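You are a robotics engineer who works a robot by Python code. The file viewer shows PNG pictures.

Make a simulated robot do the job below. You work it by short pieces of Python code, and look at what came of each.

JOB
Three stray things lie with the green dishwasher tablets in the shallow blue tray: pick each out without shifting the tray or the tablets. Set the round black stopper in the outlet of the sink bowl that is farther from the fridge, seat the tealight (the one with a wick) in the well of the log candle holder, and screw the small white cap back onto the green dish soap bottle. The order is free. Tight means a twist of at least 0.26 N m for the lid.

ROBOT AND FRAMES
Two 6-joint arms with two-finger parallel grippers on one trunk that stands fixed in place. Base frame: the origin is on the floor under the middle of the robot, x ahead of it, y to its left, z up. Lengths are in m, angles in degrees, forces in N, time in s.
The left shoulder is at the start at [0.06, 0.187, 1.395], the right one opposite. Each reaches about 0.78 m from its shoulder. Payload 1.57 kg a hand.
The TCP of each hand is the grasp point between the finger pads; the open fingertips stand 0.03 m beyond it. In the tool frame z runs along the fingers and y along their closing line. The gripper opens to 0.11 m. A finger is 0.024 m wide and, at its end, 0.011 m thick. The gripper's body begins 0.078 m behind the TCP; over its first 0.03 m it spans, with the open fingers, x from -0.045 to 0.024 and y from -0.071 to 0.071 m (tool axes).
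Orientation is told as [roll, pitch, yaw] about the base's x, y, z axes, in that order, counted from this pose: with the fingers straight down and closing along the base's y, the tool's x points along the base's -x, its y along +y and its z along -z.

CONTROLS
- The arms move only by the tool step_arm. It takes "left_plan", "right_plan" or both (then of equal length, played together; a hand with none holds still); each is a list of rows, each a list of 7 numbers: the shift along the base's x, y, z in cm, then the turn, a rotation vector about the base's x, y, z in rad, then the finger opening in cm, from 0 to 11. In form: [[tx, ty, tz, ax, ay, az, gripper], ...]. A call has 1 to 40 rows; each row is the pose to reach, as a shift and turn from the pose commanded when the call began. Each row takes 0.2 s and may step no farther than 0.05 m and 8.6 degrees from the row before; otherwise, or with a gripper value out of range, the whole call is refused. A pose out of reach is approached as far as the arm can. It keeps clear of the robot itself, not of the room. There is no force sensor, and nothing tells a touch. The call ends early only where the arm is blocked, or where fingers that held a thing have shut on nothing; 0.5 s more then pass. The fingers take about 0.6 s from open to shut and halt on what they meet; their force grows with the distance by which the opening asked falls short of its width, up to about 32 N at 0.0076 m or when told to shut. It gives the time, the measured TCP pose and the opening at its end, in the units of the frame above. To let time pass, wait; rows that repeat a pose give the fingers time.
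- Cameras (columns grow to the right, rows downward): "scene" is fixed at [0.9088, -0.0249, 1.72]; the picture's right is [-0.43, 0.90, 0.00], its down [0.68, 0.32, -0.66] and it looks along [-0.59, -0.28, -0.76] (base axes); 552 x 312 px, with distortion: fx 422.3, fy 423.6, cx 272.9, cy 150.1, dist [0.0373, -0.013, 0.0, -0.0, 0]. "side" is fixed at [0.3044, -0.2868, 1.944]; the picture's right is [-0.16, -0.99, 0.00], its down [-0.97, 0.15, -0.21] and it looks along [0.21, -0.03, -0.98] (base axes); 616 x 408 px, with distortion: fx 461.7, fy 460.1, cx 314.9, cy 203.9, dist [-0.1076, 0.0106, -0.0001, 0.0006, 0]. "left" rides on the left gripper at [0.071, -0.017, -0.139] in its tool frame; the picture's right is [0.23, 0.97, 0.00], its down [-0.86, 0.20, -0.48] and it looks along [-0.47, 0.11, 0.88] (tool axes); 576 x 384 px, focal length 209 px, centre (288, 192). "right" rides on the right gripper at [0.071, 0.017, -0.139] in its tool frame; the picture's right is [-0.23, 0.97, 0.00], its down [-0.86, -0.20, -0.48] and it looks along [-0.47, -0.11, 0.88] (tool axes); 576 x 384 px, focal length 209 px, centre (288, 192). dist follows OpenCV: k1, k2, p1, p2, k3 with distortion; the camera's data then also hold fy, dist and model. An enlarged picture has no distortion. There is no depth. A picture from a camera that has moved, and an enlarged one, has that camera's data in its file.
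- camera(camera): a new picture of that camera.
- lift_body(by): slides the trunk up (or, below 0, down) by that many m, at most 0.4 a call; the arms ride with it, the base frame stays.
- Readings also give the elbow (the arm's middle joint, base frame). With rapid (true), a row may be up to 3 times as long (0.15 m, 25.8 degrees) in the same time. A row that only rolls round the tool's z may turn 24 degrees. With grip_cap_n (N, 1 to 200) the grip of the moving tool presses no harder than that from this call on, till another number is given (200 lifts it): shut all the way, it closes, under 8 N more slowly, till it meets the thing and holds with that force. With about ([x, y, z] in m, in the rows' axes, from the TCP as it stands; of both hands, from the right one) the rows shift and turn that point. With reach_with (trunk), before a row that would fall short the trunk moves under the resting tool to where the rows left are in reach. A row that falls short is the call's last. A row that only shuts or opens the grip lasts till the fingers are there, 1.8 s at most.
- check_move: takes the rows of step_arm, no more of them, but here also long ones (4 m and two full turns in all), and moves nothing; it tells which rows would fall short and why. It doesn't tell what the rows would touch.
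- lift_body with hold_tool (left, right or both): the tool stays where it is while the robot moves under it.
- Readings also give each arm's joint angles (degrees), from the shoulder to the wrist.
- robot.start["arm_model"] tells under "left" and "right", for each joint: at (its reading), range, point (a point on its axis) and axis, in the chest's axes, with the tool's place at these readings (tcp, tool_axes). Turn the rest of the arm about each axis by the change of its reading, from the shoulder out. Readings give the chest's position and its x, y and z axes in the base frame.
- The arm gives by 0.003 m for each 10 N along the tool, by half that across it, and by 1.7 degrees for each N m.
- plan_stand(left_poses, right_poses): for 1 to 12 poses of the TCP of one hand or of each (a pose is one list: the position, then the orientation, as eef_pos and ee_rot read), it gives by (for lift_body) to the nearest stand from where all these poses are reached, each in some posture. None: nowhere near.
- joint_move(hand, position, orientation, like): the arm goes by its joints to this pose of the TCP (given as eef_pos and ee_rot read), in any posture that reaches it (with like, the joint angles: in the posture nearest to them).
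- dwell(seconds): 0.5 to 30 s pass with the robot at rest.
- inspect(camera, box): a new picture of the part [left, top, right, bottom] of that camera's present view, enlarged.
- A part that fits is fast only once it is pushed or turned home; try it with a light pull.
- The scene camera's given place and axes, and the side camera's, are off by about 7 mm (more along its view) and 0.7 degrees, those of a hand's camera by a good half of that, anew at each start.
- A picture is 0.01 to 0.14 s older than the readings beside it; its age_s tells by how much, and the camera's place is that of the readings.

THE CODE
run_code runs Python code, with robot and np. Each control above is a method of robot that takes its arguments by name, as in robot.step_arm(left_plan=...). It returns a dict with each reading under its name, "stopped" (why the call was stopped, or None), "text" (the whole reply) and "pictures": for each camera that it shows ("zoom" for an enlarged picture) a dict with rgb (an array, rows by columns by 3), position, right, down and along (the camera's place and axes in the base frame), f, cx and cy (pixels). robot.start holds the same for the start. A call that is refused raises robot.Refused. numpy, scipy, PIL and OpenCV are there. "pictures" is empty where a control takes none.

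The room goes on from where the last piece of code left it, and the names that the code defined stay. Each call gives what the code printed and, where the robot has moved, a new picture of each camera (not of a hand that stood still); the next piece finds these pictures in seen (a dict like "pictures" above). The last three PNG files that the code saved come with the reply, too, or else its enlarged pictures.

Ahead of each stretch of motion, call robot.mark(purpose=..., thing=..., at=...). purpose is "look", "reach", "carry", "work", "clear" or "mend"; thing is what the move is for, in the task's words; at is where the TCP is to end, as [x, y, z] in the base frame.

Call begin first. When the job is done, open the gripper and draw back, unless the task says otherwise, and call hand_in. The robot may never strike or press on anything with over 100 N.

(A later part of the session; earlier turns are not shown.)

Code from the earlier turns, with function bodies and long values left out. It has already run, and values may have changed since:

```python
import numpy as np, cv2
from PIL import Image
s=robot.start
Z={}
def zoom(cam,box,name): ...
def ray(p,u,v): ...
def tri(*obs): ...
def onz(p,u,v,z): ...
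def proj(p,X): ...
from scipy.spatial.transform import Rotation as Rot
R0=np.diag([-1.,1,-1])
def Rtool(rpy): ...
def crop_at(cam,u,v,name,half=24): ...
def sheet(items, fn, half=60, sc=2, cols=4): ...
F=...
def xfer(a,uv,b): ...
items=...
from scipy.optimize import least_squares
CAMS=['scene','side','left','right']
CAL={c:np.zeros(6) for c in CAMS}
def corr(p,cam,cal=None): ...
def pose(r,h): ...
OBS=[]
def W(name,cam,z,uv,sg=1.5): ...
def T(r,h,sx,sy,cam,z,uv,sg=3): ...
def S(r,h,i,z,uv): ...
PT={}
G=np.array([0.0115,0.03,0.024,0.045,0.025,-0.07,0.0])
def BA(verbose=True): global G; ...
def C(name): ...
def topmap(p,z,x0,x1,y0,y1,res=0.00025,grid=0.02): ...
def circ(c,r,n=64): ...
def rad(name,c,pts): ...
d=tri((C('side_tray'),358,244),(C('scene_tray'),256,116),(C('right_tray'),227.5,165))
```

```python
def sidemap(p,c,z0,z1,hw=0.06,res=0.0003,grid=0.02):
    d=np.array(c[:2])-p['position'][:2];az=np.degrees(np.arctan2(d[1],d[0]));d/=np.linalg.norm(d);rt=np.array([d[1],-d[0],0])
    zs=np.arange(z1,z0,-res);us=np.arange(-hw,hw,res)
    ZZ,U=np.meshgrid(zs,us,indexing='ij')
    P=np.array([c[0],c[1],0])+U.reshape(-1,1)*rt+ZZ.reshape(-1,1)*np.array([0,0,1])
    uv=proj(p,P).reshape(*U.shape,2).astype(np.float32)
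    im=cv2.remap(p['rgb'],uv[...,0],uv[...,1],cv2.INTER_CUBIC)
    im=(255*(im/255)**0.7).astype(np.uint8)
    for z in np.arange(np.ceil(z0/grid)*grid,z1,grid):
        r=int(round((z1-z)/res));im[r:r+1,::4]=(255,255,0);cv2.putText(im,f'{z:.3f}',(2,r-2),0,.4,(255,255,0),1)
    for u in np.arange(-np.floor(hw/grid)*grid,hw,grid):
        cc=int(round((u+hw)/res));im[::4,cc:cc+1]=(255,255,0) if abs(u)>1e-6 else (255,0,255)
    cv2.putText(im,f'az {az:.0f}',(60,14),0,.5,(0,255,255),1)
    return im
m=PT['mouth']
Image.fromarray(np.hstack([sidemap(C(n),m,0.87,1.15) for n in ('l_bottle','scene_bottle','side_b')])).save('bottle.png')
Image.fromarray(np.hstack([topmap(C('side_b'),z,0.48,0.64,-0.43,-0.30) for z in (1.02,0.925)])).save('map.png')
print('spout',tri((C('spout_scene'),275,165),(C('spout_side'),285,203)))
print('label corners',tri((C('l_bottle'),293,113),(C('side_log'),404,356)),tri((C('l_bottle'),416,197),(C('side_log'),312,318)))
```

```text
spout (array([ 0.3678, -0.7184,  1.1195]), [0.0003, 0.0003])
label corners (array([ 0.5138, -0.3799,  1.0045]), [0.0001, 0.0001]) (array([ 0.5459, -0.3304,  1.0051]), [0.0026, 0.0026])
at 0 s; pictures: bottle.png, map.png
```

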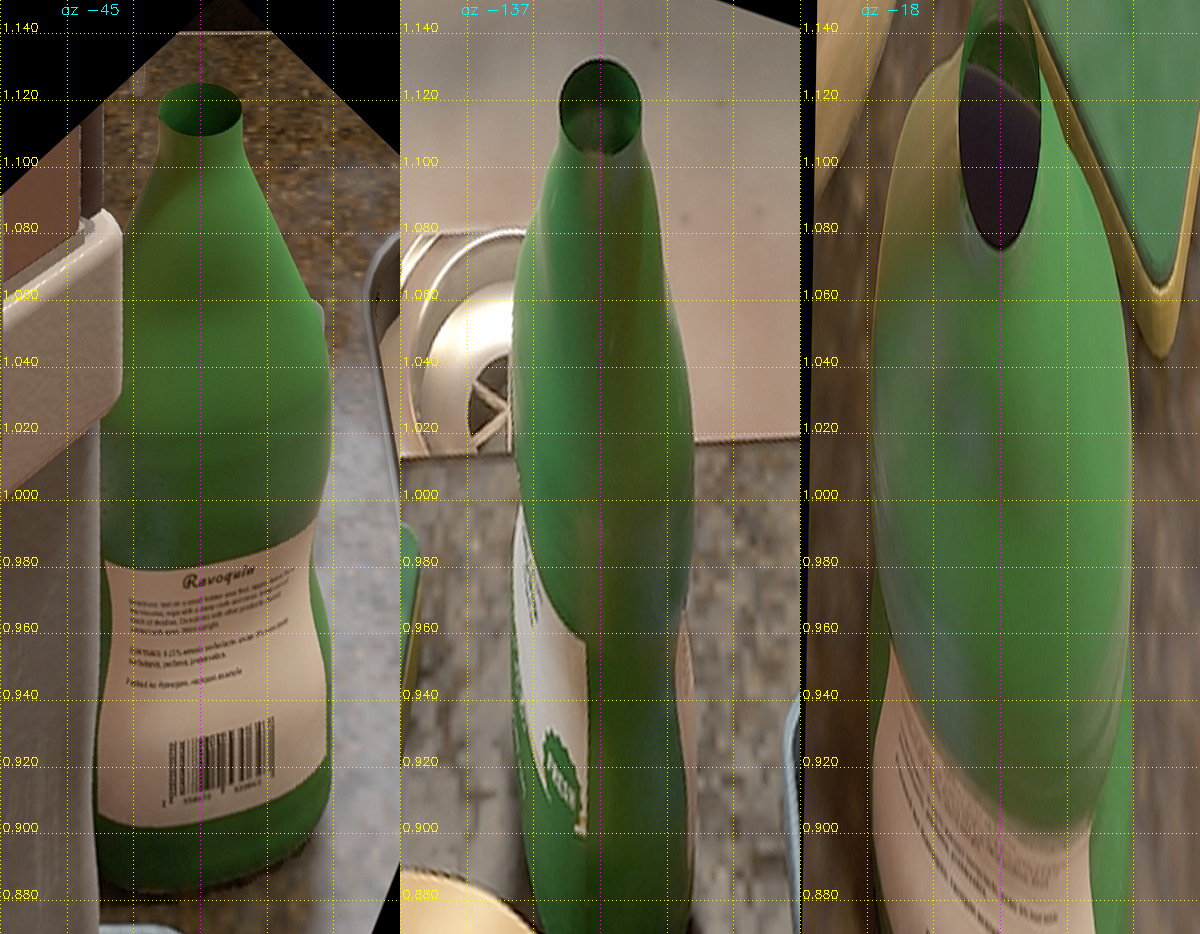

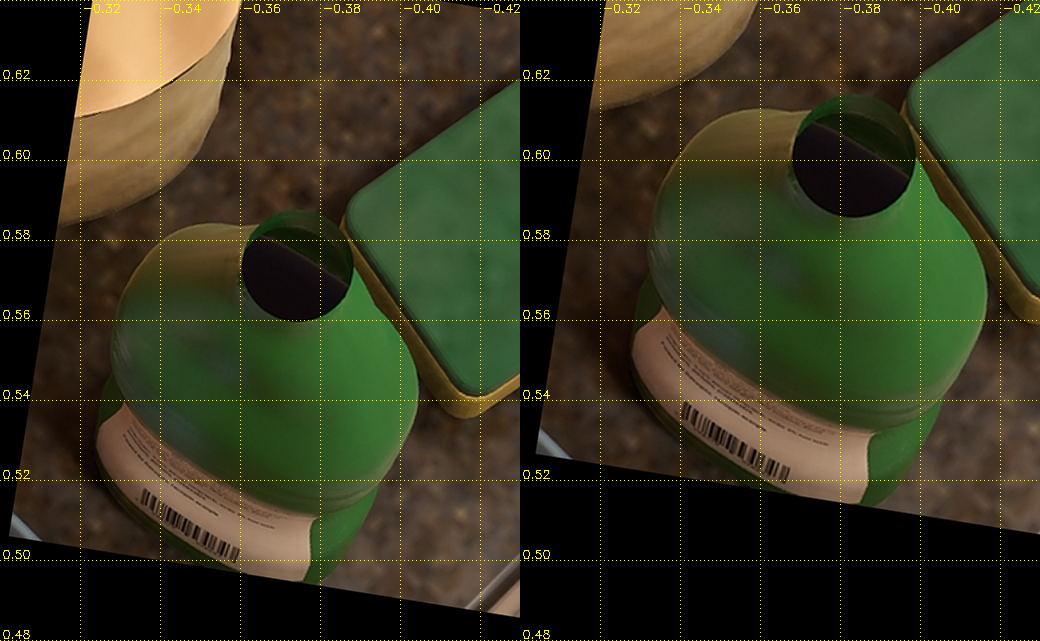

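```python
from scipy.spatial.transform import Slerp
from scipy.interpolate import PchipInterpolator
AM=s['arm_model']
def fk(h,q,chest):
    m=AM[h];R=np.eye(3);t=np.zeros(3);pts=[]
    for i in range(7):
        p=np.array(m['point'][i]);pts.append(R@p+t)
        Ri=Rot.from_rotvec(np.array(m['axis'][i])*np.radians(q[i]-m['at'][i])).as_matrix()
        t=R@(p-Ri@p)+t;R=R@Ri
    return R@np.array(m['tcp'])+t+chest,R@np.array(m['tool_axes']).T,np.array(pts)+chest
def ik(h,P,R,chest,q0):
    idx=[0,1,3,4,5,6];rg=np.array(AM[h]['range'])[idx]
    def f(x):
        q=np.zeros(7);q[idx]=x;p,r,_=fk(h,q,chest)
        return np.concatenate([(p-P)*100,Rot.from_matrix(r@R.T).as_rotvec()*20])
    so=least_squares(f,np.clip(np.array(q0,float)[idx],rg[:,0]+.1,rg[:,1]-.1),bounds=(rg[:,0],rg[:,1]))
    q=np.zeros(7);q[idx]=so.x;return q,np.linalg.norm(so.fun)
def Rz(a): return Rot.from_euler('z',a,degrees=True).as_matrix()
def rpy(R): return Rot.from_matrix(R@R0.T).as_euler('xyz',degrees=True)
RL=Rtool([0,-68,-33]);print(RL.round(2))
PL=np.array([m[0],m[1],1.026])-0.010*RL[:,2]
for cz in (1.25,1.27,1.29):
    ch=np.array([0.0007,-0.0033,cz]);print(cz)
    for h,P,R,q0,n in [('left',PL,RL,[-55,70,0,50,-60,30,60],'hold'),('left',PL-0.07*RL[:,2],RL,[-55,70,0,50,-60,30,60],'prehold'),
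       ('right',[.522,-.192,.96],Rtool([0,0,135]),[0,50,0,80,0,50,-135],'cap'),('right',[m[0],m[1],1.185],Rtool([0,0,145]),[20,50,0,50,0,80,-160],'abovebottle'),('right',[m[0],m[1],1.15],Rtool([0,0,145]),[20,50,0,50,0,80,-160],'onbottle'),
       ('right',[.655,-.309,1.04],Rtool([0,-22,-11]),[10,50,0,50,0,80,0],'log')]:
        q,e=ik(h,np.array(P),R,ch,q0);print('  ',n,q.round(0),round(e,2))
print(robot.plan_stand(left_poses=[list(PL)+list(rpy(RL))],right_poses=[[m[0],m[1],1.185,0,0,145],[.522,-.192,.96,0,0,135]])['text'])
```

```text
[[-0.31  0.54  0.78]
 [ 0.2   0.84 -0.5 ]
 [-0.93  0.   -0.37]]
1.25
   hold [ -56.   86.    0.   39. -117.   24.  128.] 0.0
   prehold [ -59.   67.    0.   76. -138.   37.  155.] 0.0
   cap [   0.   61.    0.   76.    0.   43. -135.] 0.0
   abovebottle [  20.   64.    0.   14.    0.  101. -165.] 0.31
   onbottle [  20.   60.    0.   31.    0.   89. -165.] 0.0
   log [11. 65.  0. 49.  0. 43. -1.] 0.0
1.27
   hold [ -56.   91.    0.   34. -115.   23.  126.] 0.0
   prehold [ -59.   71.    0.   74. -139.   38.  156.] 0.0
   cap [   0.   63.    0.   75.    0.   42. -135.] 0.0
   abovebottle [  20.   63.    0.   23.    0.   95. -165.] 0.0
   onbottle [  20.   59.    0.   37.    0.   84. -165.] 0.0
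   log [11. 68.  0. 49.  0. 41. -1.] 0.0
1.29
   hold [ -56.   97.    0.   23. -108.   22.  118.] 0.0
   prehold [ -59.   74.    0.   72. -140.   39.  157.] 0.0
   cap [   0.   66.    0.   74.    0.   40. -135.] 0.0
   abovebottle [  20.   60.    0.   33.    0.   88. -165.] 0.0
   onbottle [  20.   60.    0.   41.    0.   79. -165.] 0.0
   log [11. 70.  0. 49.  0. 39. -1.] 0.0
by: None
at 0 s; pictures: scene, side
```

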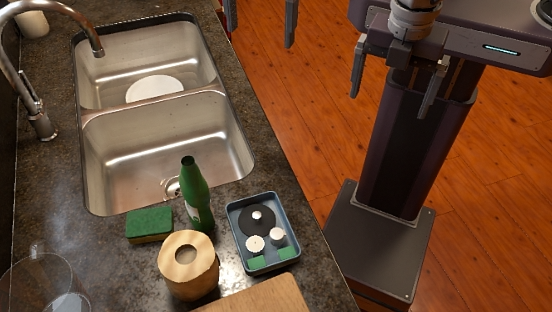

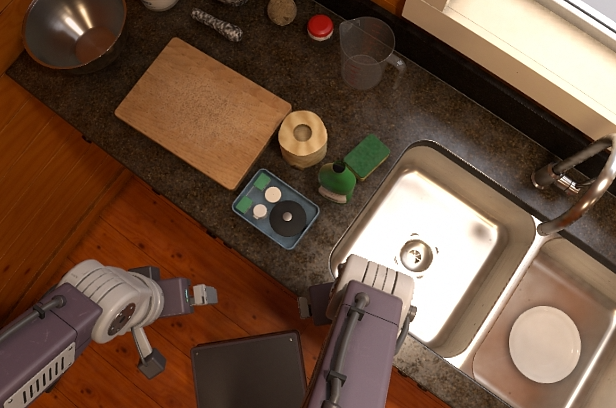

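```python
def ps(L=None,R=None):
    kw={}
    if L: kw['left_poses']=[[float(x) for x in p] for p in L]
    if R: kw['right_poses']=[[float(x) for x in p] for p in R]
    return robot.plan_stand(**kw)['text']
print('hold',ps(L=[list(PL)+list(rpy(RL))]))
for az in (-33,-40):
  for tilt in (10,15,22):
    R_=Rtool([0,-90+tilt,az]);P_=np.array([m[0],m[1],1.026])-0.014*R_[:,2]
    print(az,tilt,ps(L=[list(P_)+list(rpy(R_))]))
for z in (1.185,1.17,1.15):
  for yaw in (145,135,0):
    print(z,yaw,ps(R=[[m[0],m[1],z,0,0,yaw]]), '| both', ps(L=[list(PL)+list(rpy(RL))],R=[[m[0],m[1],z,0,0,yaw]]))
print('cap',ps(R=[[.522,-.192,.96,0,0,135]]))
print('drain',ps(R=[[.385,-.57,.73,0,0,-45]]))
print('log',ps(R=[[.655,-.309,1.04,0,-22,-11]]))
```

```text
hold by: None
-33 10 by: -0.3
-33 15 by: -0.3
-33 22 by: -0.3
-40 10 by: -0.3
-40 15 by: -0.3
-40 22 by: -0.2
1.185 145 by: None | both by: None
1.185 135 by: None | both by: None
1.185 0 by: None | both by: None
1.17 145 by: None | both by: None
1.17 135 by: None | both by: None
1.17 0 by: None | both by: None
1.15 145 by: None | both by: None
1.15 135 by: None | both by: None
1.15 0 by: None | both by: None
cap by: -0.2
drain by: -0.4
log by: None
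at 0 s; pictures: scene, side
```

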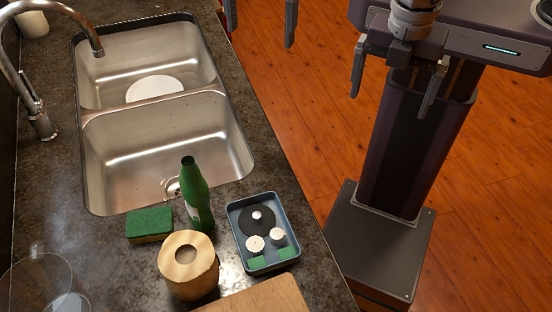

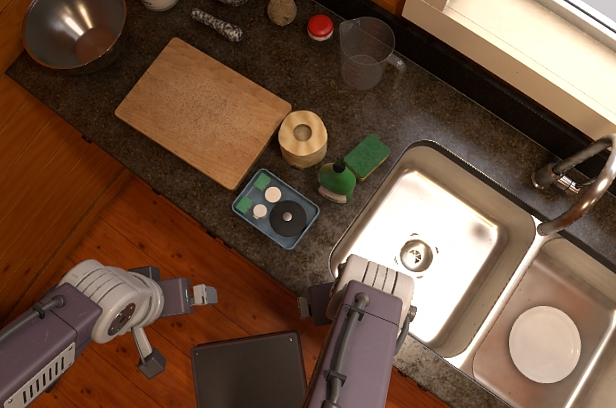

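```python
CMD={h:[np.array(s[h+'_eef_pos']),Rtool([0,0,0]),11.0] for h in('left','right')}
def row(h,P,R,g):
    return [float(x) for x in list((np.array(P)-CMD[h][0])*100)+list(Rot.from_matrix(R@CMD[h][1].T).as_rotvec())+[g]]
def chk(h,poses,dz=0):
    return robot.check_move(**{h+'_plan':[row(h,np.array(P)+[0,0,dz],R,CMD[h][2]) for P,R in poses]})['text']
for cz in (1.27,1.30):
    dz=1.3944-cz
    for z in (1.185,1.17,1.15):
        print(cz,z,chk('right',[([m[0],m[1],z],Rtool([0,0,140]))],dz))
    print('hold',chk('left',[(PL-0.07*RL[:,2],RL),(PL,RL)],dz))
    print('log',chk('right',[([.655,-.309,1.04],Rtool([0,-22,-11]))],dz))
```

```text
1.27 1.185 every row is in reach
1.27 1.17 every row is in reach
1.27 1.15 every row is in reach
hold every row is in reach
log every row is in reach
1.3 1.185 every row is in reach
1.3 1.17 every row is in reach
1.3 1.15 every row is in reach
hold left hand would fall short: row 2 (row 2: the arm would meet the robot's body; short by 0.003 m and 0.0 degrees; the last pose is in reach with the trunk moved by -0.05 m; with reach_with the robot looks for a place from which the rows are in reach)
log every row is in reach
at 0 s; pictures: scene, side
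```

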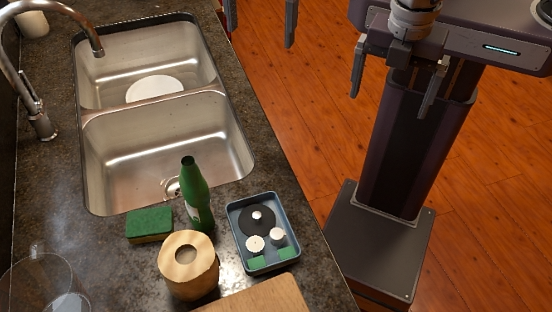

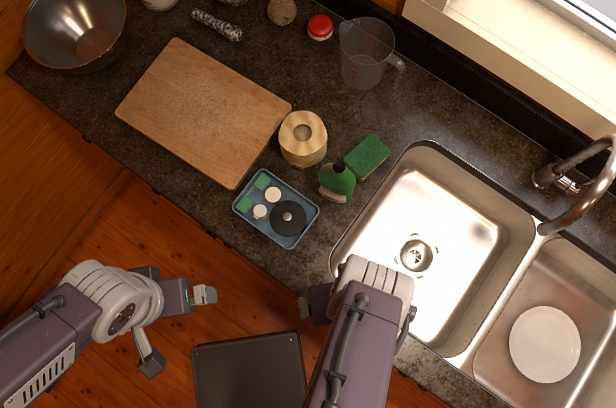

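```python
def path(h,wps,v=0.035,w=7.5,n=None,nmin=3,start=None):
    """wps: list of (P,R,g). returns list of (P,R,g) per row, eased at both ends"""
    st=start or CMD[h]
    Ps=np.array([st[0]]+[np.array(x[0],float) for x in wps]);Rs=Rot.from_matrix(np.array([st[1]]+[x[1] for x in wps]));gs=np.array([st[2]]+[x[2] for x in wps],float)
    d=np.maximum(np.maximum(np.linalg.norm(np.diff(Ps,axis=0),axis=1)/v,np.degrees((Rs[1:]*Rs[:-1].inv()).magnitude())/w),0.3)
    u=np.concatenate([[0],np.cumsum(d)]);L=u[-1]
    N=n or max(nmin,int(np.ceil(L*1.08+2)))
    t=(np.arange(N)+.5);sp=np.minimum(1,np.minimum(t,N-t)/2.0);uu=np.minimum(np.cumsum(sp)/sp.sum()*L,L)
    fP=PchipInterpolator(u,Ps);fR=Slerp(u,Rs)
    return [(fP(x),fR(x).as_matrix(),float(np.interp(x,u,gs))) for x in uu]
def rows(h,pl):
    out=[];prev=np.zeros(3)
    for P,R,g in pl:
        r=row(h,P,R,g);v=np.array(r[3:6]);a=np.linalg.norm(v)
        if a>1e-6:
            v2=v*(1-2*np.pi/a)
            if np.linalg.norm(v2-prev)<np.linalg.norm(v-prev): v=v2
        prev=v;r[3:6]=[float(x) for x in v];out.append(r)
    return out
LAST=s
def report(r,hs=('left','right')):
    for h in hs:
        P,R=pose(r,h)
        print(h,P,r[h+'_ee_rot'],'gap',r[h+'_finger_gap'],'err mm',((P-CMD[h][0])*1000).round(1),'deg',np.degrees(Rot.from_matrix(R@CMD[h][1].T).as_rotvec()).round(2),'q',r[h+'_joint angles'])
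    print('t',r['time'],'stopped',r['stopped'],'chest',r['chest position'])
def go(left=None,right=None,check=False,**kw):
    pl={h:list(p) for h,p in(('left',left),('right',right)) if p}
    N=max(len(p) for p in pl.values())
    for h in pl: pl[h]+= [pl[h][-1]]*(N-len(pl[h]))
    args={h+'_plan':rows(h,p) for h,p in pl.items()}
    if check: return N,robot.check_move(**args)['text']
    global LAST
    r=robot.step_arm(**args,**kw);LAST=r
    for h,p in pl.items(): CMD[h]=[np.array(p[-1][0],float),p[-1][1],p[-1][2]]
    report(r)
    if r['stopped']: print(r['text'])
    return r
def lift(by,**kw):
    global LAST
    r=robot.lift_body(by=by,**kw);LAST=r
    for h in CMD:
        if kw.get('hold_tool') not in (h,'both'): CMD[h][0]=CMD[h][0]+[0,0,by]
    report(r);return r
cap=PT['cap'];Rc=Rtool([0,0,135])
Ph=np.array([cap[0],cap[1],1.005])
robot.mark(purpose='reach',thing='small white cap',at=[float(cap[0]),float(cap[1]),0.961])
lift(-0.125)
pl=path('right',[([0.50,-0.205,1.05],Rtool([0,0,118]),5.0),(Ph,Rc,4.6)])
print(go(right=pl,check=True))
```

```text
left [ 0.3384 -0.0637  1.1127] [0.0, -0.1, 0.0] gap 0.11 err mm [-0.3 -0.2  0. ] deg [ 0.  -0.1  0. ] q [-42.1, 28.9, 0.0, 104.2, -0.1, 46.8, 42.2]
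right [ 0.3002 -0.3323  1.1481] [0.1, 0.0, 0.0] gap 0.1101 err mm [-1.2  1.2  0. ] deg [0.1 0.  0. ] q [31.1, 9.2, 0.0, 125.8, 0.0, 45.0, -31.1]
t 2.1 stopped None chest [-0.0002, -0.0003, 1.2688]
(22, 'every row is in reach')
at 2 s; pictures: scene, right, left, side
```

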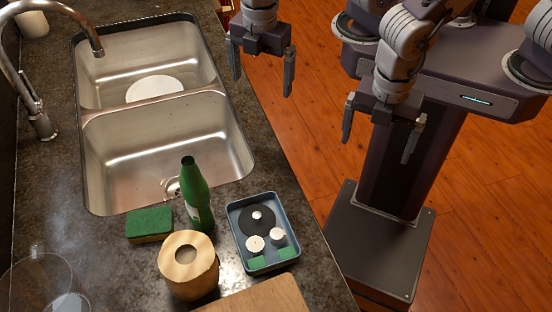

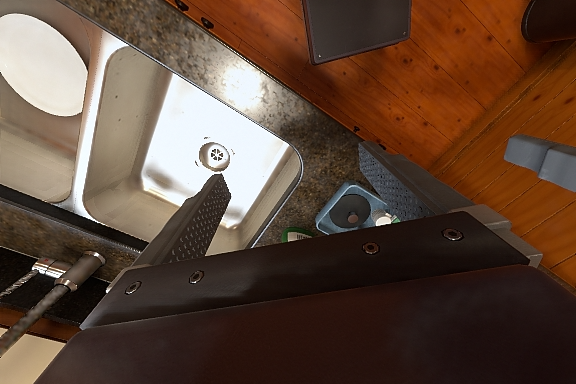

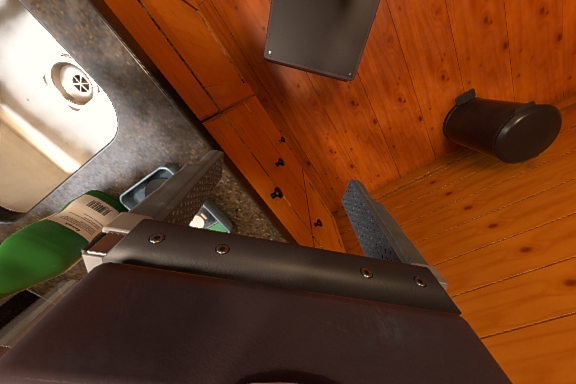

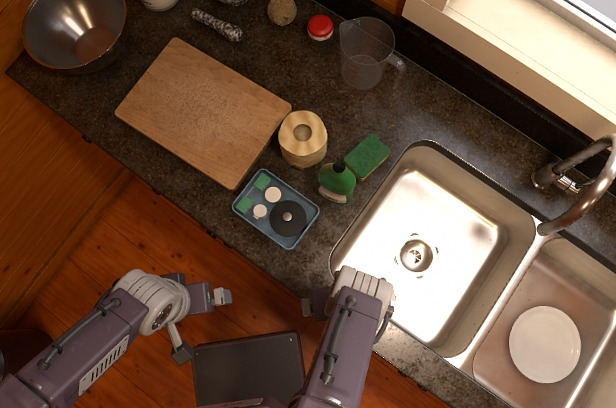

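```python
r1=LAST
def look(cam,X,name,mag=6):
    p=robot.camera(camera=cam)['pictures'][cam]
    u,v=proj(corr(p,cam),X);H,Wd=p['rgb'].shape[:2];w=Wd/mag;h=H/mag
    l=min(max(u-w/2,0),Wd-w); t=min(max(v-h/2,0),H-h)
    z=zoom(cam,[int(round(l)),int(round(t)),int(round(l+w)),int(round(t+h))],name)
    return z,proj(corr(z,cam),X),name
def tip(r,h,sx,sy):
    P,R=pose(r,h);return P+R@np.array([sx*G[0],sy*(r[h+'_finger_gap']/2+G[6]),G[1]])
items=[look('right',PT['drain'],'drain1_right'),look('left',PT['drain'],'drain1_left'),look('right',PT['knob'],'knob1_right'),
look('right',PT['boltL'],'bL1_right'),look('right',PT['boltR'],'bR1_right'),look('left',PT['boltL'],'bL1_left'),look('left',PT['boltR'],'bR1_left'),
look('scene',tip(r1,'right',-1,-1),'ra1_scene'),look('scene',tip(r1,'right',-1,1),'rb1_scene'),look('scene',tip(r1,'left',-1,-1),'la1_scene'),look('scene',tip(r1,'left',-1,1),'lb1_scene')]
sheet(items,'sheet.png',half=40,sc=3)
for i in items: print(i[2],i[1].round(1))
Image.fromarray(np.hstack([Z['drain1_right']['rgb'],Z['drain1_left']['rgb']])).save('dr.png')
```

```text
drain1_right [287.2 192.9]
drain1_left [288.6 189.4]
knob1_right [286.4 190.4]
bL1_right [289.9 194. ]
bR1_right [285.  192.9]
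bL1_left [288.2 190.3]
bR1_left [288.7 193.7]
ra1_scene [275.2 155.3]
rb1_scene [278.5 156. ]
la1_scene [274.3 159.3]
lb1_scene [278.6 157.8]
at 2 s; pictures: sheet.png, dr.png
```

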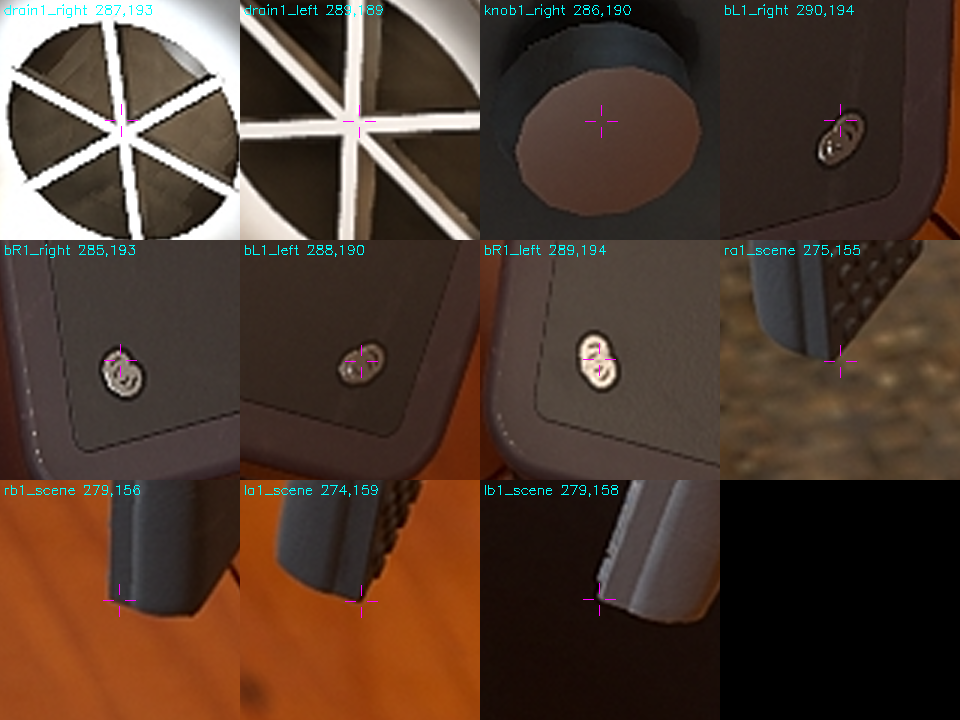

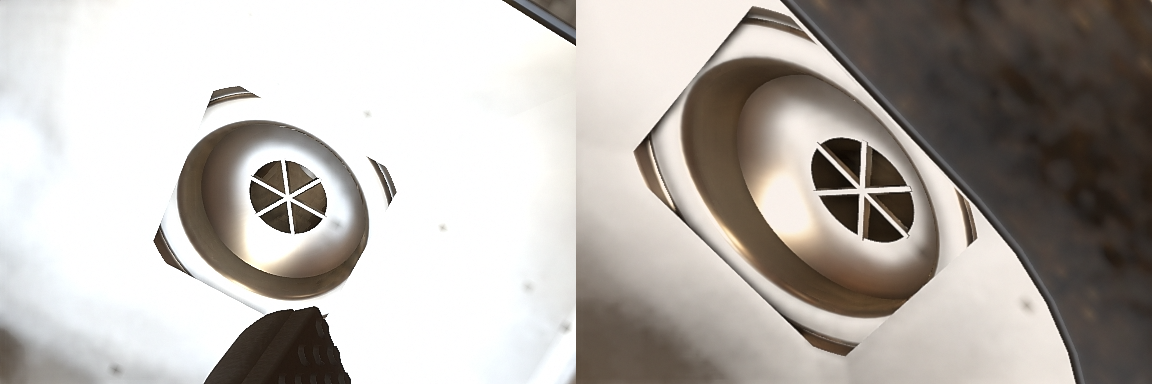

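```python
W('drain','right','drain1_right',(288.2,197.3));W('drain','left','drain1_left',(286,191.4));W('knob','right','knob1_right',(288.7,197))
W('boltL','right','bL1_right',(290.4,200.3));W('boltR','right','bR1_right',(286,197));W('boltL','left','bL1_left',(288.5,191.3));W('boltR','left','bR1_left',(288.4,194.4))
T(r1,'right',-1,-1,'scene','ra1_scene',(271.5,154.3));T(r1,'right',-1,1,'scene','rb1_scene',(274.5,156.3));T(r1,'left',-1,-1,'scene','la1_scene',(274.3,159.3));T(r1,'left',-1,1,'scene','lb1_scene',(278.3,157.5))
READ=[s,r1]
def keyof(h,P,cam=False):
    best=None
    for i,r in enumerate(READ):
        p,R=pose(r,h)
        if cam: p=p+R@np.array([.071,.017 if h=='right' else -.017,-.139])
        d=np.linalg.norm(p-P)
        if best is None or d<best[0]-1e-6: best=(d,i)
    assert best[0]<0.004,best
    return (h,best[1])
def BA(verbose=True):
    global G,DP
    names=sorted({o[4][1] for o in OBS if o[4][0]=='w'})
    for n in names:
        if n not in PT: PT[n]=tri(*[(corr(o[1],o[0]),*o[2]) for o in OBS if o[4][0]=='w' and o[4][1]==n])[0]
    pre=[];keys=[]
    for cam,p,uv,sg,sp in OBS:
        kc=keyof(cam,p['position'],True) if cam in('left','right') else None
        kp=None
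        if sp[0]!='w':
            for h in('left','right'):
                try: kp=keyof(h,sp[1][0])
                except AssertionError: pass
        for k in(kc,kp):
            if k and k not in keys: keys.append(k)
        Rc=np.array([p['right'],p['down'],p['along']],float).T;U,_,Vt=np.linalg.svd(Rc)
        pre.append((cam,U@Vt,np.array(p['position']),p['f'],np.array([p['cx'],p['cy']]),uv,sg,sp,kc,kp))
    n0=31+3*len(names);ctr={k:pose(READ[k[1]],k[0])[0] for k in keys}
    def unpack(x):
        return {c:x[6*i:6*i+6] for i,c in enumerate(CAMS)},x[24:31],{n:x[31+3*i:34+3*i] for i,n in enumerate(names)},{k:x[n0+6*i:n0+6*i+6] for i,k in enumerate(keys)}
    def res(x):
        cal,g,pt,dp=unpack(x);out=[]
        RC={c:Rot.from_rotvec(cal[c][3:]).as_matrix() for c in CAMS};RD={k:Rot.from_rotvec(dp[k][3:]).as_matrix() for k in keys}
        for cam,Rc,pc,f,cc,uv,sg,sp,kc,kp in pre:
            if sp[0]=='w': X=pt[sp[1]]
            else:
                P,R=sp[1]
                X=P+R@(np.array([sp[2]*g[0],sp[3]*(sp[4]/2+g[6]),g[1]]) if sp[0]=='f' else np.array([g[2],[-g[3],-g[4],g[4],g[3]][sp[2]],g[5]]))
                X=ctr[kp]+dp[kp][:3]+RD[kp]@(X-ctr[kp])
            if kc: X=ctr[kc]+RD[kc].T@(X-ctr[kc]-dp[kc][:3])
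            Y=RC[cam].T@(Rc.T@(X-pc)-cal[cam][:3])
            out+=list((cc+f*Y[:2]/Y[2]-uv)/sg)
        for c in CAMS:
            k=1 if c in('scene','side') else .6
            out+=list(cal[c]/(k*np.array([.006,.006,.02,.0122,.0122,.0122])))
        for k in keys: out+=list(dp[k]/np.array([.0005]*3+[.0015]*3))
        out+=[(g[0]-.0118)/.0005,(g[1]-.03)/.0007,g[6]/.0005,(pt['boltL'][2]-pt['boltR'][2])/.001,(pt['boltL'][0]-pt['boltR'][0])/.001,(pt['boltL'][1]+pt['boltR'][1])/.004]
        return np.array(out)
    x0=np.concatenate([CAL[c] for c in CAMS]+[G]+[PT[n] for n in names]+[np.zeros(6*len(keys))])
    sol=least_squares(res,x0,x_scale=0.01,loss='soft_l1',f_scale=2,max_nfev=25)
    cal,G,pt,DP=unpack(sol.x);CAL.update(cal);PT.update(pt)
    sd=np.sqrt(np.diag(np.linalg.inv(sol.jac.T@sol.jac)))
    if verbose:
        for i,c in enumerate(CAMS): print(c,(CAL[c][:3]*1000).round(1),np.degrees(CAL[c][3:]).round(2),'sd',(sd[6*i:6*i+3]*1000).round(1),np.degrees(sd[6*i+3:6*i+6]).round(2))
        print('G',G.round(4))
        for i,n in enumerate(names): print(n,PT[n].round(4),(sd[31+3*i:34+3*i]*1000).round(1))
        for k in keys: print(k,(DP[k][:3]*1000).round(1),np.degrees(DP[k][3:]).round(2))
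        r=res(sol.x)[:2*len(OBS)].reshape(-1,2)
        print('rms',np.sqrt((r**2).mean()))
        for o,rr in zip(OBS,r):
            if np.abs(rr).max()>1.5: print(o[0],o[4][0],o[4][1] if o[4][0]=='w' else o[4][2:],o[2],(rr*o[3]).round(1))
BA()
cap=PT['cap'];Ph=np.array([cap[0],cap[1],1.005])
pl=path('right',[([0.50,-0.205,1.05],Rtool([0,0,118]),5.0),(Ph,Rc,4.6)])
r2=go(right=pl);READ.append(r2)
```

```text
scene [  4.2   5.6 -15.8] [-0.78  0.15 -0.1 ] sd [2.  3.2 2.4] [0.21 0.13 0.12]
side [-1.3 -0.3  1.4] [ 0.18 -0.32  0.06] sd [1.9 2.9 4.1] [0.2  0.11 0.13]
left [ 1.5 -3.5 -3.1] [ 0.11 -0.31  0.34] sd [0.4 0.7 1. ] [0.2 0.1 0.1]
right [-3.7  0.5 11.3] [-0.26  0.25 -0.12] sd [0.4 0.7 1. ] [0.19 0.12 0.1 ]
G [ 0.0117  0.0299  0.0225  0.0466  0.0256 -0.0863  0.0007]
boltL [0.191  0.171  0.2417] [3.3 2.  6.7]
boltR [ 0.1908 -0.1706  0.2418] [3.3 1.2 6.7]
cap [ 0.5223 -0.1916  0.9465] [1.4 1.  2.4]
drain [ 0.3858 -0.5679  0.6806] [1.8 1.9 2.7]
knob [ 0.5003 -0.2492  0.9452] [1.1 0.7 1.6]
mouth [ 0.5448 -0.3644  1.1182] [0.8 0.9 1.3]
well [ 0.6647 -0.3106  1.0076] [1.2 1.  2. ]
wick [ 0.5572 -0.2244  0.9343] [1.2 0.8 1.9]
('right', 0) [0.1 0.4 0.2] [-0.01 -0.08  0.  ]
('left', 0) [ 0.1 -0.2 -0.1] [ 0.01 -0.01 -0.01]
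('right', 1) [-0.2 -0.1 -0.1] [0.02 0.07 0.03]
('left', 1) [-0. -0. -0.] [ 0.01  0.   -0.01]
rms 0.23338974642777502
left [ 0.3403 -0.0637  1.112 ] [0.0, 0.0, 0.0] gap 0.11 err mm [ 1.6 -0.2 -0.7] deg [0. 0. 0.] q [-42.1, 28.9, 0.0, 104.3, -0.2, 46.8, 42.3]
right [ 0.5187 -0.1889  1.0046] [0.3, -0.3, 134.9] gap 0.046 err mm [-3.6  2.7 -0.4] deg [ 0.    0.42 -0.1 ] q [0.0, 56.1, 0.0, 78.4, 0.0, 45.8, -134.9]
t 7.7 stopped None chest [0.0025, -0.0004, 1.2692]
at 8 s; pictures: scene, right, side
```

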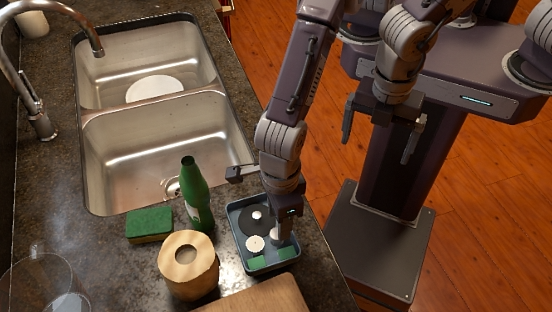

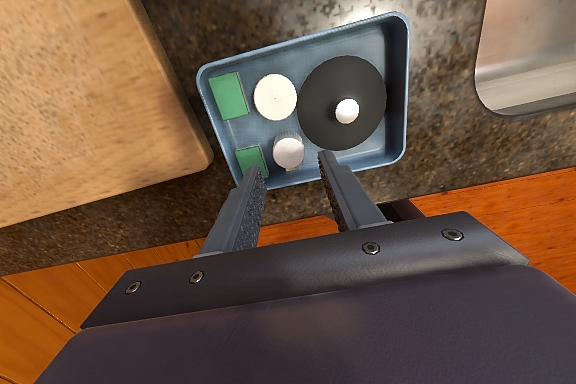

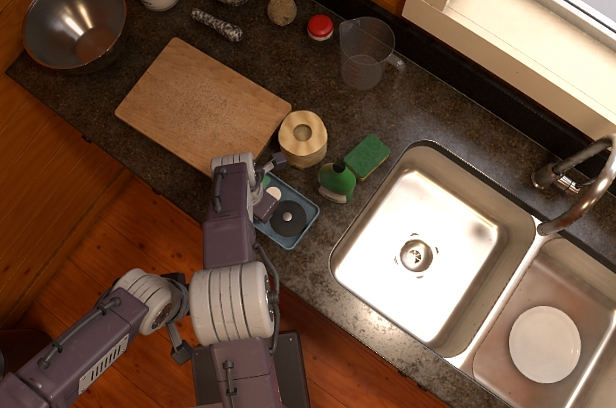

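```python
items=[look('right',PT['cap'],'cap2_right'),look('right',PT['wick'],'wick2_right'),look('right',PT['knob'],'knob2_right')]
sheet(items,'sheet.png',half=160,sc=1,cols=3)
items=[look('right',tip(r2,'right',1,-1),'fa2_right'),look('right',tip(r2,'right',1,1),'fb2_right'),look('scene',tip(r2,'right',1,-1),'fa2_scene'),look('scene',tip(r2,'right',1,1),'fb2_scene')]
sheet(items,'sheet2.png',half=60,sc=2)
zoom('right',[180,0,450,200],'tray2_right');Image.fromarray(Z['tray2_right']['rgb']).save('t.png')
```

```text
at 8 s; pictures: sheet.png, sheet2.png, t.png
```

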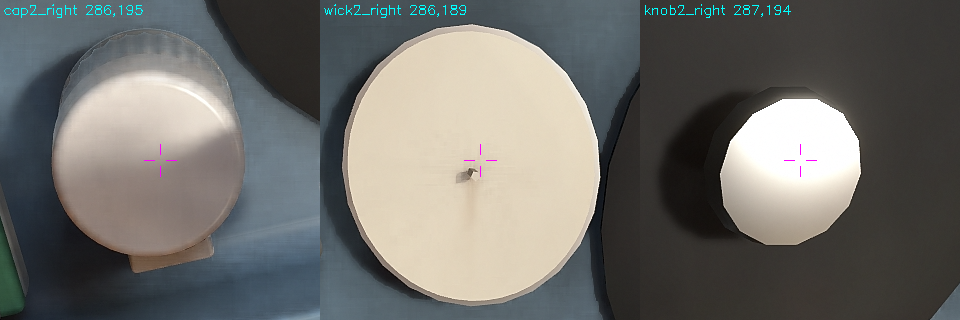

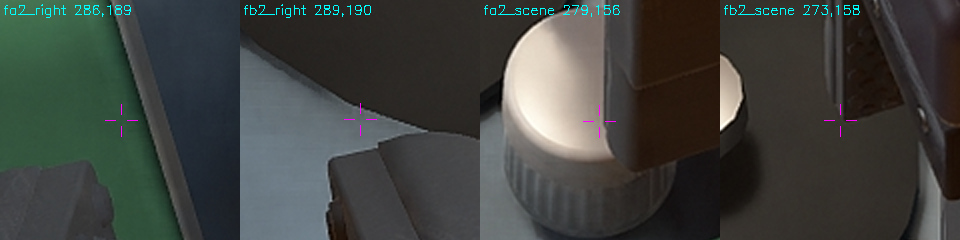

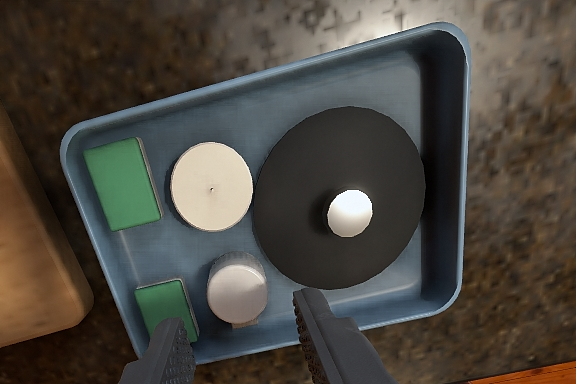

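```python
for r,n in ((s,'r_f1'),(r1,'drain1_right'),(r2,'fa2_right'),(r2,'cap2_right')):
    P,R=pose(r,'right');p=Z[n]
    print(n,(R.T@(p['position']-P)).round(4),(R.T@p['right']).round(4),(R.T@p['along']).round(4),p['f'],p['cx'],p['cy'])
a=Z['s1_right'];b=crop_at('right',133,287,'tmp_right');c=crop_at('right',452,234,'tmp2_right')
Image.fromarray(np.vstack([np.hstack([a['rgb'],b['rgb']]),np.hstack([Z['s4_right']['rgb'],c['rgb']])])).save('t.png')
zoom('right',[220,120,364,216],'f2_right');Image.fromarray(Z['f2_right']['rgb']).save('t2.png')
print(robot.camera(camera='right')['text'])
```

```text
r_f1 [ 0.0721  0.0174 -0.1387] [-0.2264  0.974  -0.    ] [-0.4654 -0.108   0.8784] 1256.5 648.0 222.0
drain1_right [ 0.0701  0.0171 -0.1396] [-2.274e-01  9.738e-01  2.000e-04] [-0.4667 -0.1092  0.8777] 1256.5 714.0 420.0
fa2_right [ 0.0704  0.0148 -0.1395] [-2.279e-01  9.737e-01  1.000e-04] [-0.4662 -0.1092  0.8779] 1256.5 444.0 372.0
cap2_right [ 0.0704  0.0148 -0.1395] [-2.279e-01  9.737e-01  1.000e-04] [-0.4662 -0.1092  0.8779] 1256.5 270.0 432.0
taken
at 8 s; pictures: t.png, t2.png
```

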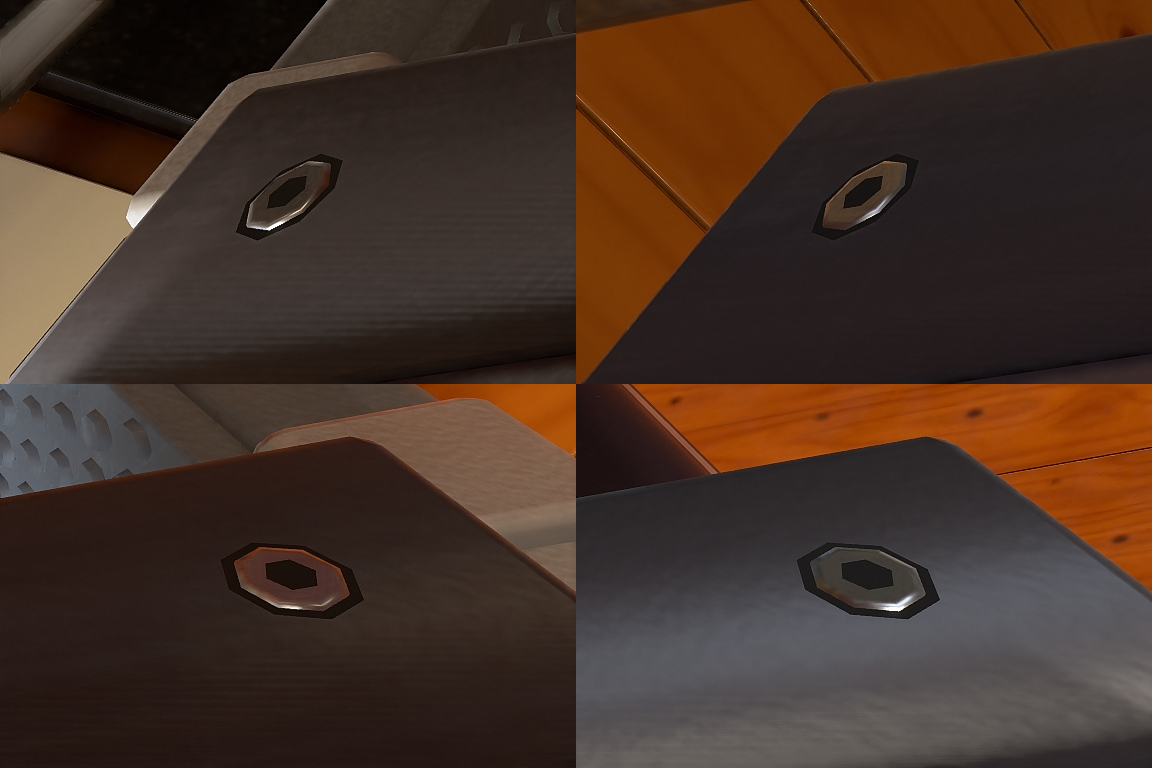

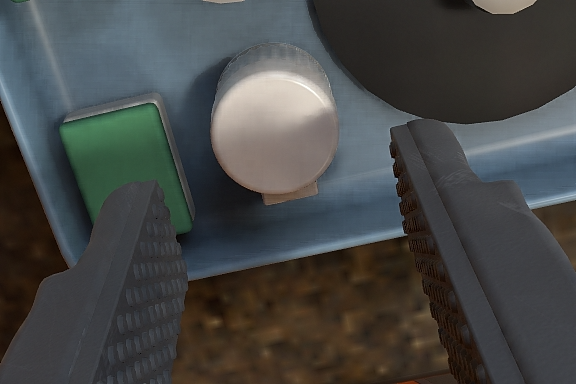

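```python
def ortho(M):
    U,_,Vt=np.linalg.svd(M);return U@Vt
NOM={}
for h,sg in(('left',-1),('right',1)):
    rt=np.array([-sg*.2275,.9738,0]);al=np.array([-.4662,-sg*.109,.878])
    NOM[h]=(np.array([.071,sg*.017,-.139]),ortho(np.array([rt,np.cross(al,rt),al]).T))
# tag every hand picture with its reading
CP={}
def tag(p,h,i):
    p['key']=(h,i);Rc=ortho(np.array([p['right'],p['down'],p['along']]).T);R=Rc@NOM[h][1].T
    CP[(h,i)]=(p['position']-R@NOM[h][0],R)
def camof(name):
    cam=[c for c in CAMS if c in name.split('_')]
    return cam[0] if cam else {'r':'right','l':'left'}[name.split('_')[0]]
for n,p in Z.items():
    h=camof(n)
    if h in('left','right'): tag(p,h,keyof(h,p['position'],True)[1])
def ridx(r):
    for i,x in enumerate(READ):
        if x is r: return i
    READ.append(r);return len(READ)-1
HP={}
def hp0(k):
    P,R=pose(READ[k[1]],k[0])
    if k in CP: return (P+CP[k][0])/2,ortho(R+CP[k][1])
    return P,R
def hp(k): return HP.get(k) or hp0(k)
def now(h): return hp((h,ridx(LAST)))
def corr(p,cam,hand=None):
    c=CAL[cam]
    if cam in NOM:
        P,R=hand or hp(p['key']);pc=P+R@NOM[cam][0];Rc=R@NOM[cam][1]
    else: pc=np.array(p['position']);Rc=ortho(np.array([p['right'],p['down'],p['along']],float).T)
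    q=dict(p);q['position']=pc+Rc@c[:3];q['right'],q['down'],q['along']=(Rc@Rot.from_rotvec(c[3:]).as_matrix()).T
    return q
def C(name): return corr(Z[name],camof(name))
def CT(name): return corr(Z[name],camof(name),(np.zeros(3),np.eye(3)))
def zoom(cam,box,name):
    Z[name]=robot.inspect(camera=cam,box=box)['pictures']['zoom']
    if cam in NOM: tag(Z[name],cam,ridx(LAST))
    return Z[name]
def full(cam,name):
    Z[name]=robot.camera(camera=cam)['pictures'][cam]
    if cam in NOM: tag(Z[name],cam,ridx(LAST))
    return Z[name]
def look(cam,X,name,mag=6):
    p=full(cam,'full_'+cam)
    u,v=proj(corr(p,cam),X);H,Wd=p['rgb'].shape[:2];w=Wd/mag;h=H/mag
    l=min(max(u-w/2,0),Wd-w); t=min(max(v-h/2,0),H-h)
    z=zoom(cam,[int(round(l)),int(round(t)),int(round(l+w)),int(round(t+h))],name)
    return z,proj(corr(z,cam),X),name
def tip(r,h,sx,sy):
    P,R=hp((h,ridx(r)));return P+R@np.array([sx*G[0],sy*(r[h+'_finger_gap']/2+G[6]),G[1]])
O2=[]
for cam,p,uv,sg,sp in OBS:
    if sp[0]!='w':
        k=[(h,i) for i,r in enumerate(READ) for h in NOM if np.allclose(pose(r,h)[0],sp[1][0])][0]
        sp=(sp[0],k)+tuple(sp[2:])
    O2.append((cam,p,uv,sg,sp))
OBS=O2
def T(r,h,sx,sy,cam,z,uv,sg=3): OBS.append((cam,Z[z],np.array(uv,float),sg,('f',(h,ridx(r)),sx,sy,r[h+'_finger_gap'])))
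def BA(verbose=True):
    global G
    names=sorted({o[4][1] for o in OBS if o[4][0]=='w'})
    for n in names:
        if n not in PT: PT[n]=tri(*[(corr(o[1],o[0]),*o[2]) for o in OBS if o[4][0]=='w' and o[4][1]==n])[0]
    pre=[];keys=[]
    for cam,p,uv,sg,sp in OBS:
        kc=p['key'] if cam in NOM else None
        for k in(kc,sp[1] if sp[0]!='w' else None):
            if k and k not in keys: keys.append(k)
        pc,Rc=NOM[cam] if kc else (np.array(p['position']),ortho(np.array([p['right'],p['down'],p['along']],float).T))
        pre.append((cam,Rc,pc,p['f'],np.array([p['cx'],p['cy']]),uv,sg,sp,kc))
    n0=31+3*len(names);H0={k:hp0(k) for k in keys}
    def unpack(x):
        return {c:x[6*i:6*i+6] for i,c in enumerate(CAMS)},x[24:31],{n:x[31+3*i:34+3*i] for i,n in enumerate(names)},{k:x[n0+6*i:n0+6*i+6] for i,k in enumerate(keys)}
    def hands(dp): return {k:(H0[k][0]+dp[k][:3],cv2.Rodrigues(dp[k][3:].copy())[0]@H0[k][1]) for k in keys}
    def res(x):
        cal,g,pt,dp=unpack(x);out=[];H=hands(dp)
        RC={c:cv2.Rodrigues(cal[c][3:].copy())[0] for c in CAMS}
        for cam,Rc,pc,f,cc,uv,sg,sp,kc in pre:
            if sp[0]=='w': X=pt[sp[1]]
            else:
                P,R=H[sp[1]]
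                X=P+R@(np.array([sp[2]*g[0],sp[3]*(sp[4]/2+g[6]),g[1]]) if sp[0]=='f' else np.array([g[2],[-g[3],-g[4],g[4],g[3]][sp[2]],g[5]]))
            if kc: X=H[kc][1].T@(X-H[kc][0])
            Y=RC[cam].T@(Rc.T@(X-pc)-cal[cam][:3])
            out+=list((cc+f*Y[:2]/Y[2]-uv)/sg)
        for c in CAMS:
            k=1 if c in('scene','side') else .6
            out+=list(cal[c]/(k*np.array([.006,.006,.02,.0122,.0122,.0122])))
        for k in keys: out+=list(dp[k]/np.array([.0009]*3+[.0015]*3))
        out+=[(g[0]-.0118)/.0005,(g[1]-.03)/.0007,g[6]/.0005,(pt['boltL'][2]-pt['boltR'][2])/.001,(pt['boltL'][0]-pt['boltR'][0])/.001,(pt['boltL'][1]+pt['boltR'][1])/.004]
        return np.array(out)
    x0=np.concatenate([CAL[c] for c in CAMS]+[G]+[PT[n] for n in names]+[np.zeros(6*len(keys))])
    sol=least_squares(res,x0,x_scale=0.01,loss='soft_l1',f_scale=2,max_nfev=25)
    cal,G,pt,DP=unpack(sol.x);CAL.update(cal);PT.update(pt);HP.update(hands(DP))
    sd=np.sqrt(np.diag(np.linalg.inv(sol.jac.T@sol.jac)))
    if verbose:
        for i,c in enumerate(CAMS): print(c,(CAL[c][:3]*1000).round(1),np.degrees(CAL[c][3:]).round(2),'sd',(sd[6*i:6*i+3]*1000).round(1),np.degrees(sd[6*i+3:6*i+6]).round(2))
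        print('G',G.round(4))
        for i,n in enumerate(names): print(n,PT[n].round(4),(sd[31+3*i:34+3*i]*1000).round(1))
        for k in keys[-5:]: print(k,HP[k][0].round(4),'vs ee',((HP[k][0]-pose(READ[k[1]],k[0])[0])*1000).round(1),'vs cam',((HP[k][0]-CP[k][0])*1000).round(1) if k in CP else '',np.degrees(DP[k][3:]).round(2))
        r=res(sol.x)[:2*len(OBS)].reshape(-1,2)
        print('rms',np.sqrt((r**2).mean()))
        for o,rr in zip(OBS,r):
            if np.abs(rr).max()>1.5: print(o[0],o[4],o[2],(rr*o[3]).round(1))
W('cap','right','cap2_right',(274,198),4);W('wick','right','wick2_right',(277,195),3);W('knob','right','knob2_right',(277.5,205.5),2)
T(r2,'right',1,-1,'right','fa2_right',(271,211));T(r2,'right',1,1,'right','fb2_right',(273,209))
BA()
P,R=now('right');print('cap in tool',R.T@(PT['cap']-P))
```

```text
scene [  4.7   5.5 -17. ] [-0.81  0.12 -0.07] sd [2.  3.2 2.5] [0.2  0.12 0.12]
side [-1.8  0.4 -0.2] [ 0.2  -0.26  0.09] sd [2.  2.8 4.2] [0.17 0.11 0.13]
left [ 2.9 -4.  -1.9] [ 0.13 -0.34  0.36] sd [0.3 0.7 1. ] [0.17 0.1  0.1 ]
right [-3.4 -0.9 10.9] [-0.28  0.19 -0.13] sd [0.4 0.6 1. ] [0.17 0.11 0.09]
G [ 0.0117  0.0299  0.0226  0.0467  0.0256 -0.0864  0.0008]
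boltL [0.1906 0.1716 0.2376] [2.9 2.1 6.7]
boltR [ 0.1901 -0.1709  0.2377] [2.9 1.2 6.7]
cap [ 0.5229 -0.1916  0.9446] [0.9 0.8 2.1]
drain [ 0.3854 -0.5694  0.678 ] [1.5 1.9 2.8]
knob [ 0.5    -0.2493  0.9439] [0.8 0.6 1.5]
mouth [ 0.5448 -0.3648  1.1174] [0.8 0.9 1.4]
well [ 0.6651 -0.3111  1.0066] [1.1 1.  2. ]
wick [ 0.5576 -0.2248  0.9329] [0.8 0.7 2. ]
('right', 0) [ 0.301  -0.3328  1.2731] vs ee [-0.4  0.7  0. ] vs cam [0.8 0.1 0.4] [-0.01 -0.02  0.  ]
('left', 0) [ 0.3388 -0.0634  1.237 ] vs ee [ 0.1  0.1 -0.7] vs cam [ 0.1 -1.2  0.8] [ 0.01 -0.   -0.01]
('right', 1) [ 0.3008 -0.3326  1.1484] vs ee [ 0.6 -0.3  0.3] vs cam [-0.4 -0.4 -0.4] [-0.    0.01  0.02]
('left', 1) [ 0.3384 -0.0635  1.1123] vs ee [ 0.   0.2 -0.4] vs cam [-0.2 -0.2  0.1] [ 0.    0.   -0.02]
('right', 2) [ 0.5189 -0.1876  1.0048] vs ee [0.2 1.3 0.2] vs cam [-0.9 -0.7 -0.2] [0.   0.   0.01]
rms 0.19071053353565676
cap in tool [ 0.00595021 -0.00027384  0.06016955]
at 8 s; pictures: none, as the robot has not moved
```

```python
def sync(h):
    P,R=now(h);CMD[h][0]=P.copy();CMD[h][1]=R.copy()
sync('right')
cap=PT['cap'].copy();Pg=np.array([cap[0],cap[1],0.9605])
robot.mark(purpose='reach',thing='small white cap',at=[float(x) for x in Pg])
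pl=path('right',[(Pg+[0,0,0.02],Rc,4.6),(Pg,Rc,4.6)],v=0.015)
r3=go(right=pl+[(Pg,Rc,0.0)])
zoom('right',[220,120,364,216],'f3_right');Image.fromarray(Z['f3_right']['rgb']).save('t2.png')
look('scene',cap,'cap3_scene');Image.fromarray(Z['cap3_scene']['rgb']).save('t.png')
print(now('right'))
```

```text
left [ 0.3404 -0.0636  1.112 ] [0.0, 0.0, 0.0] gap 0.11 err mm [ 1.7 -0.1 -0.7] deg [0. 0. 0.] q [-42.1, 28.9, 0.0, 104.3, -0.2, 46.8, 42.3]
right [ 0.5243 -0.1925  0.9634] [-0.6, 0.2, 134.9] gap 0.0296 err mm [ 1.4 -0.9  2.9] deg [ 0.28 -0.57 -0.1 ] q [0.6, 62.4, 0.0, 76.1, 0.2, 40.9, -135.7]
t 10.0 stopped None chest [0.0026, -0.0004, 1.2692]
(array([ 0.52475897, -0.192461  ,  0.96353924]), array([[ 0.70575553, -0.70840076,  0.00880312],
       [-0.70844673, -0.70575403,  0.00380624],
       [ 0.00351649, -0.00892281, -0.99995401]]))
at 10 s; pictures: scene, right, side, t2.png, t.png
```

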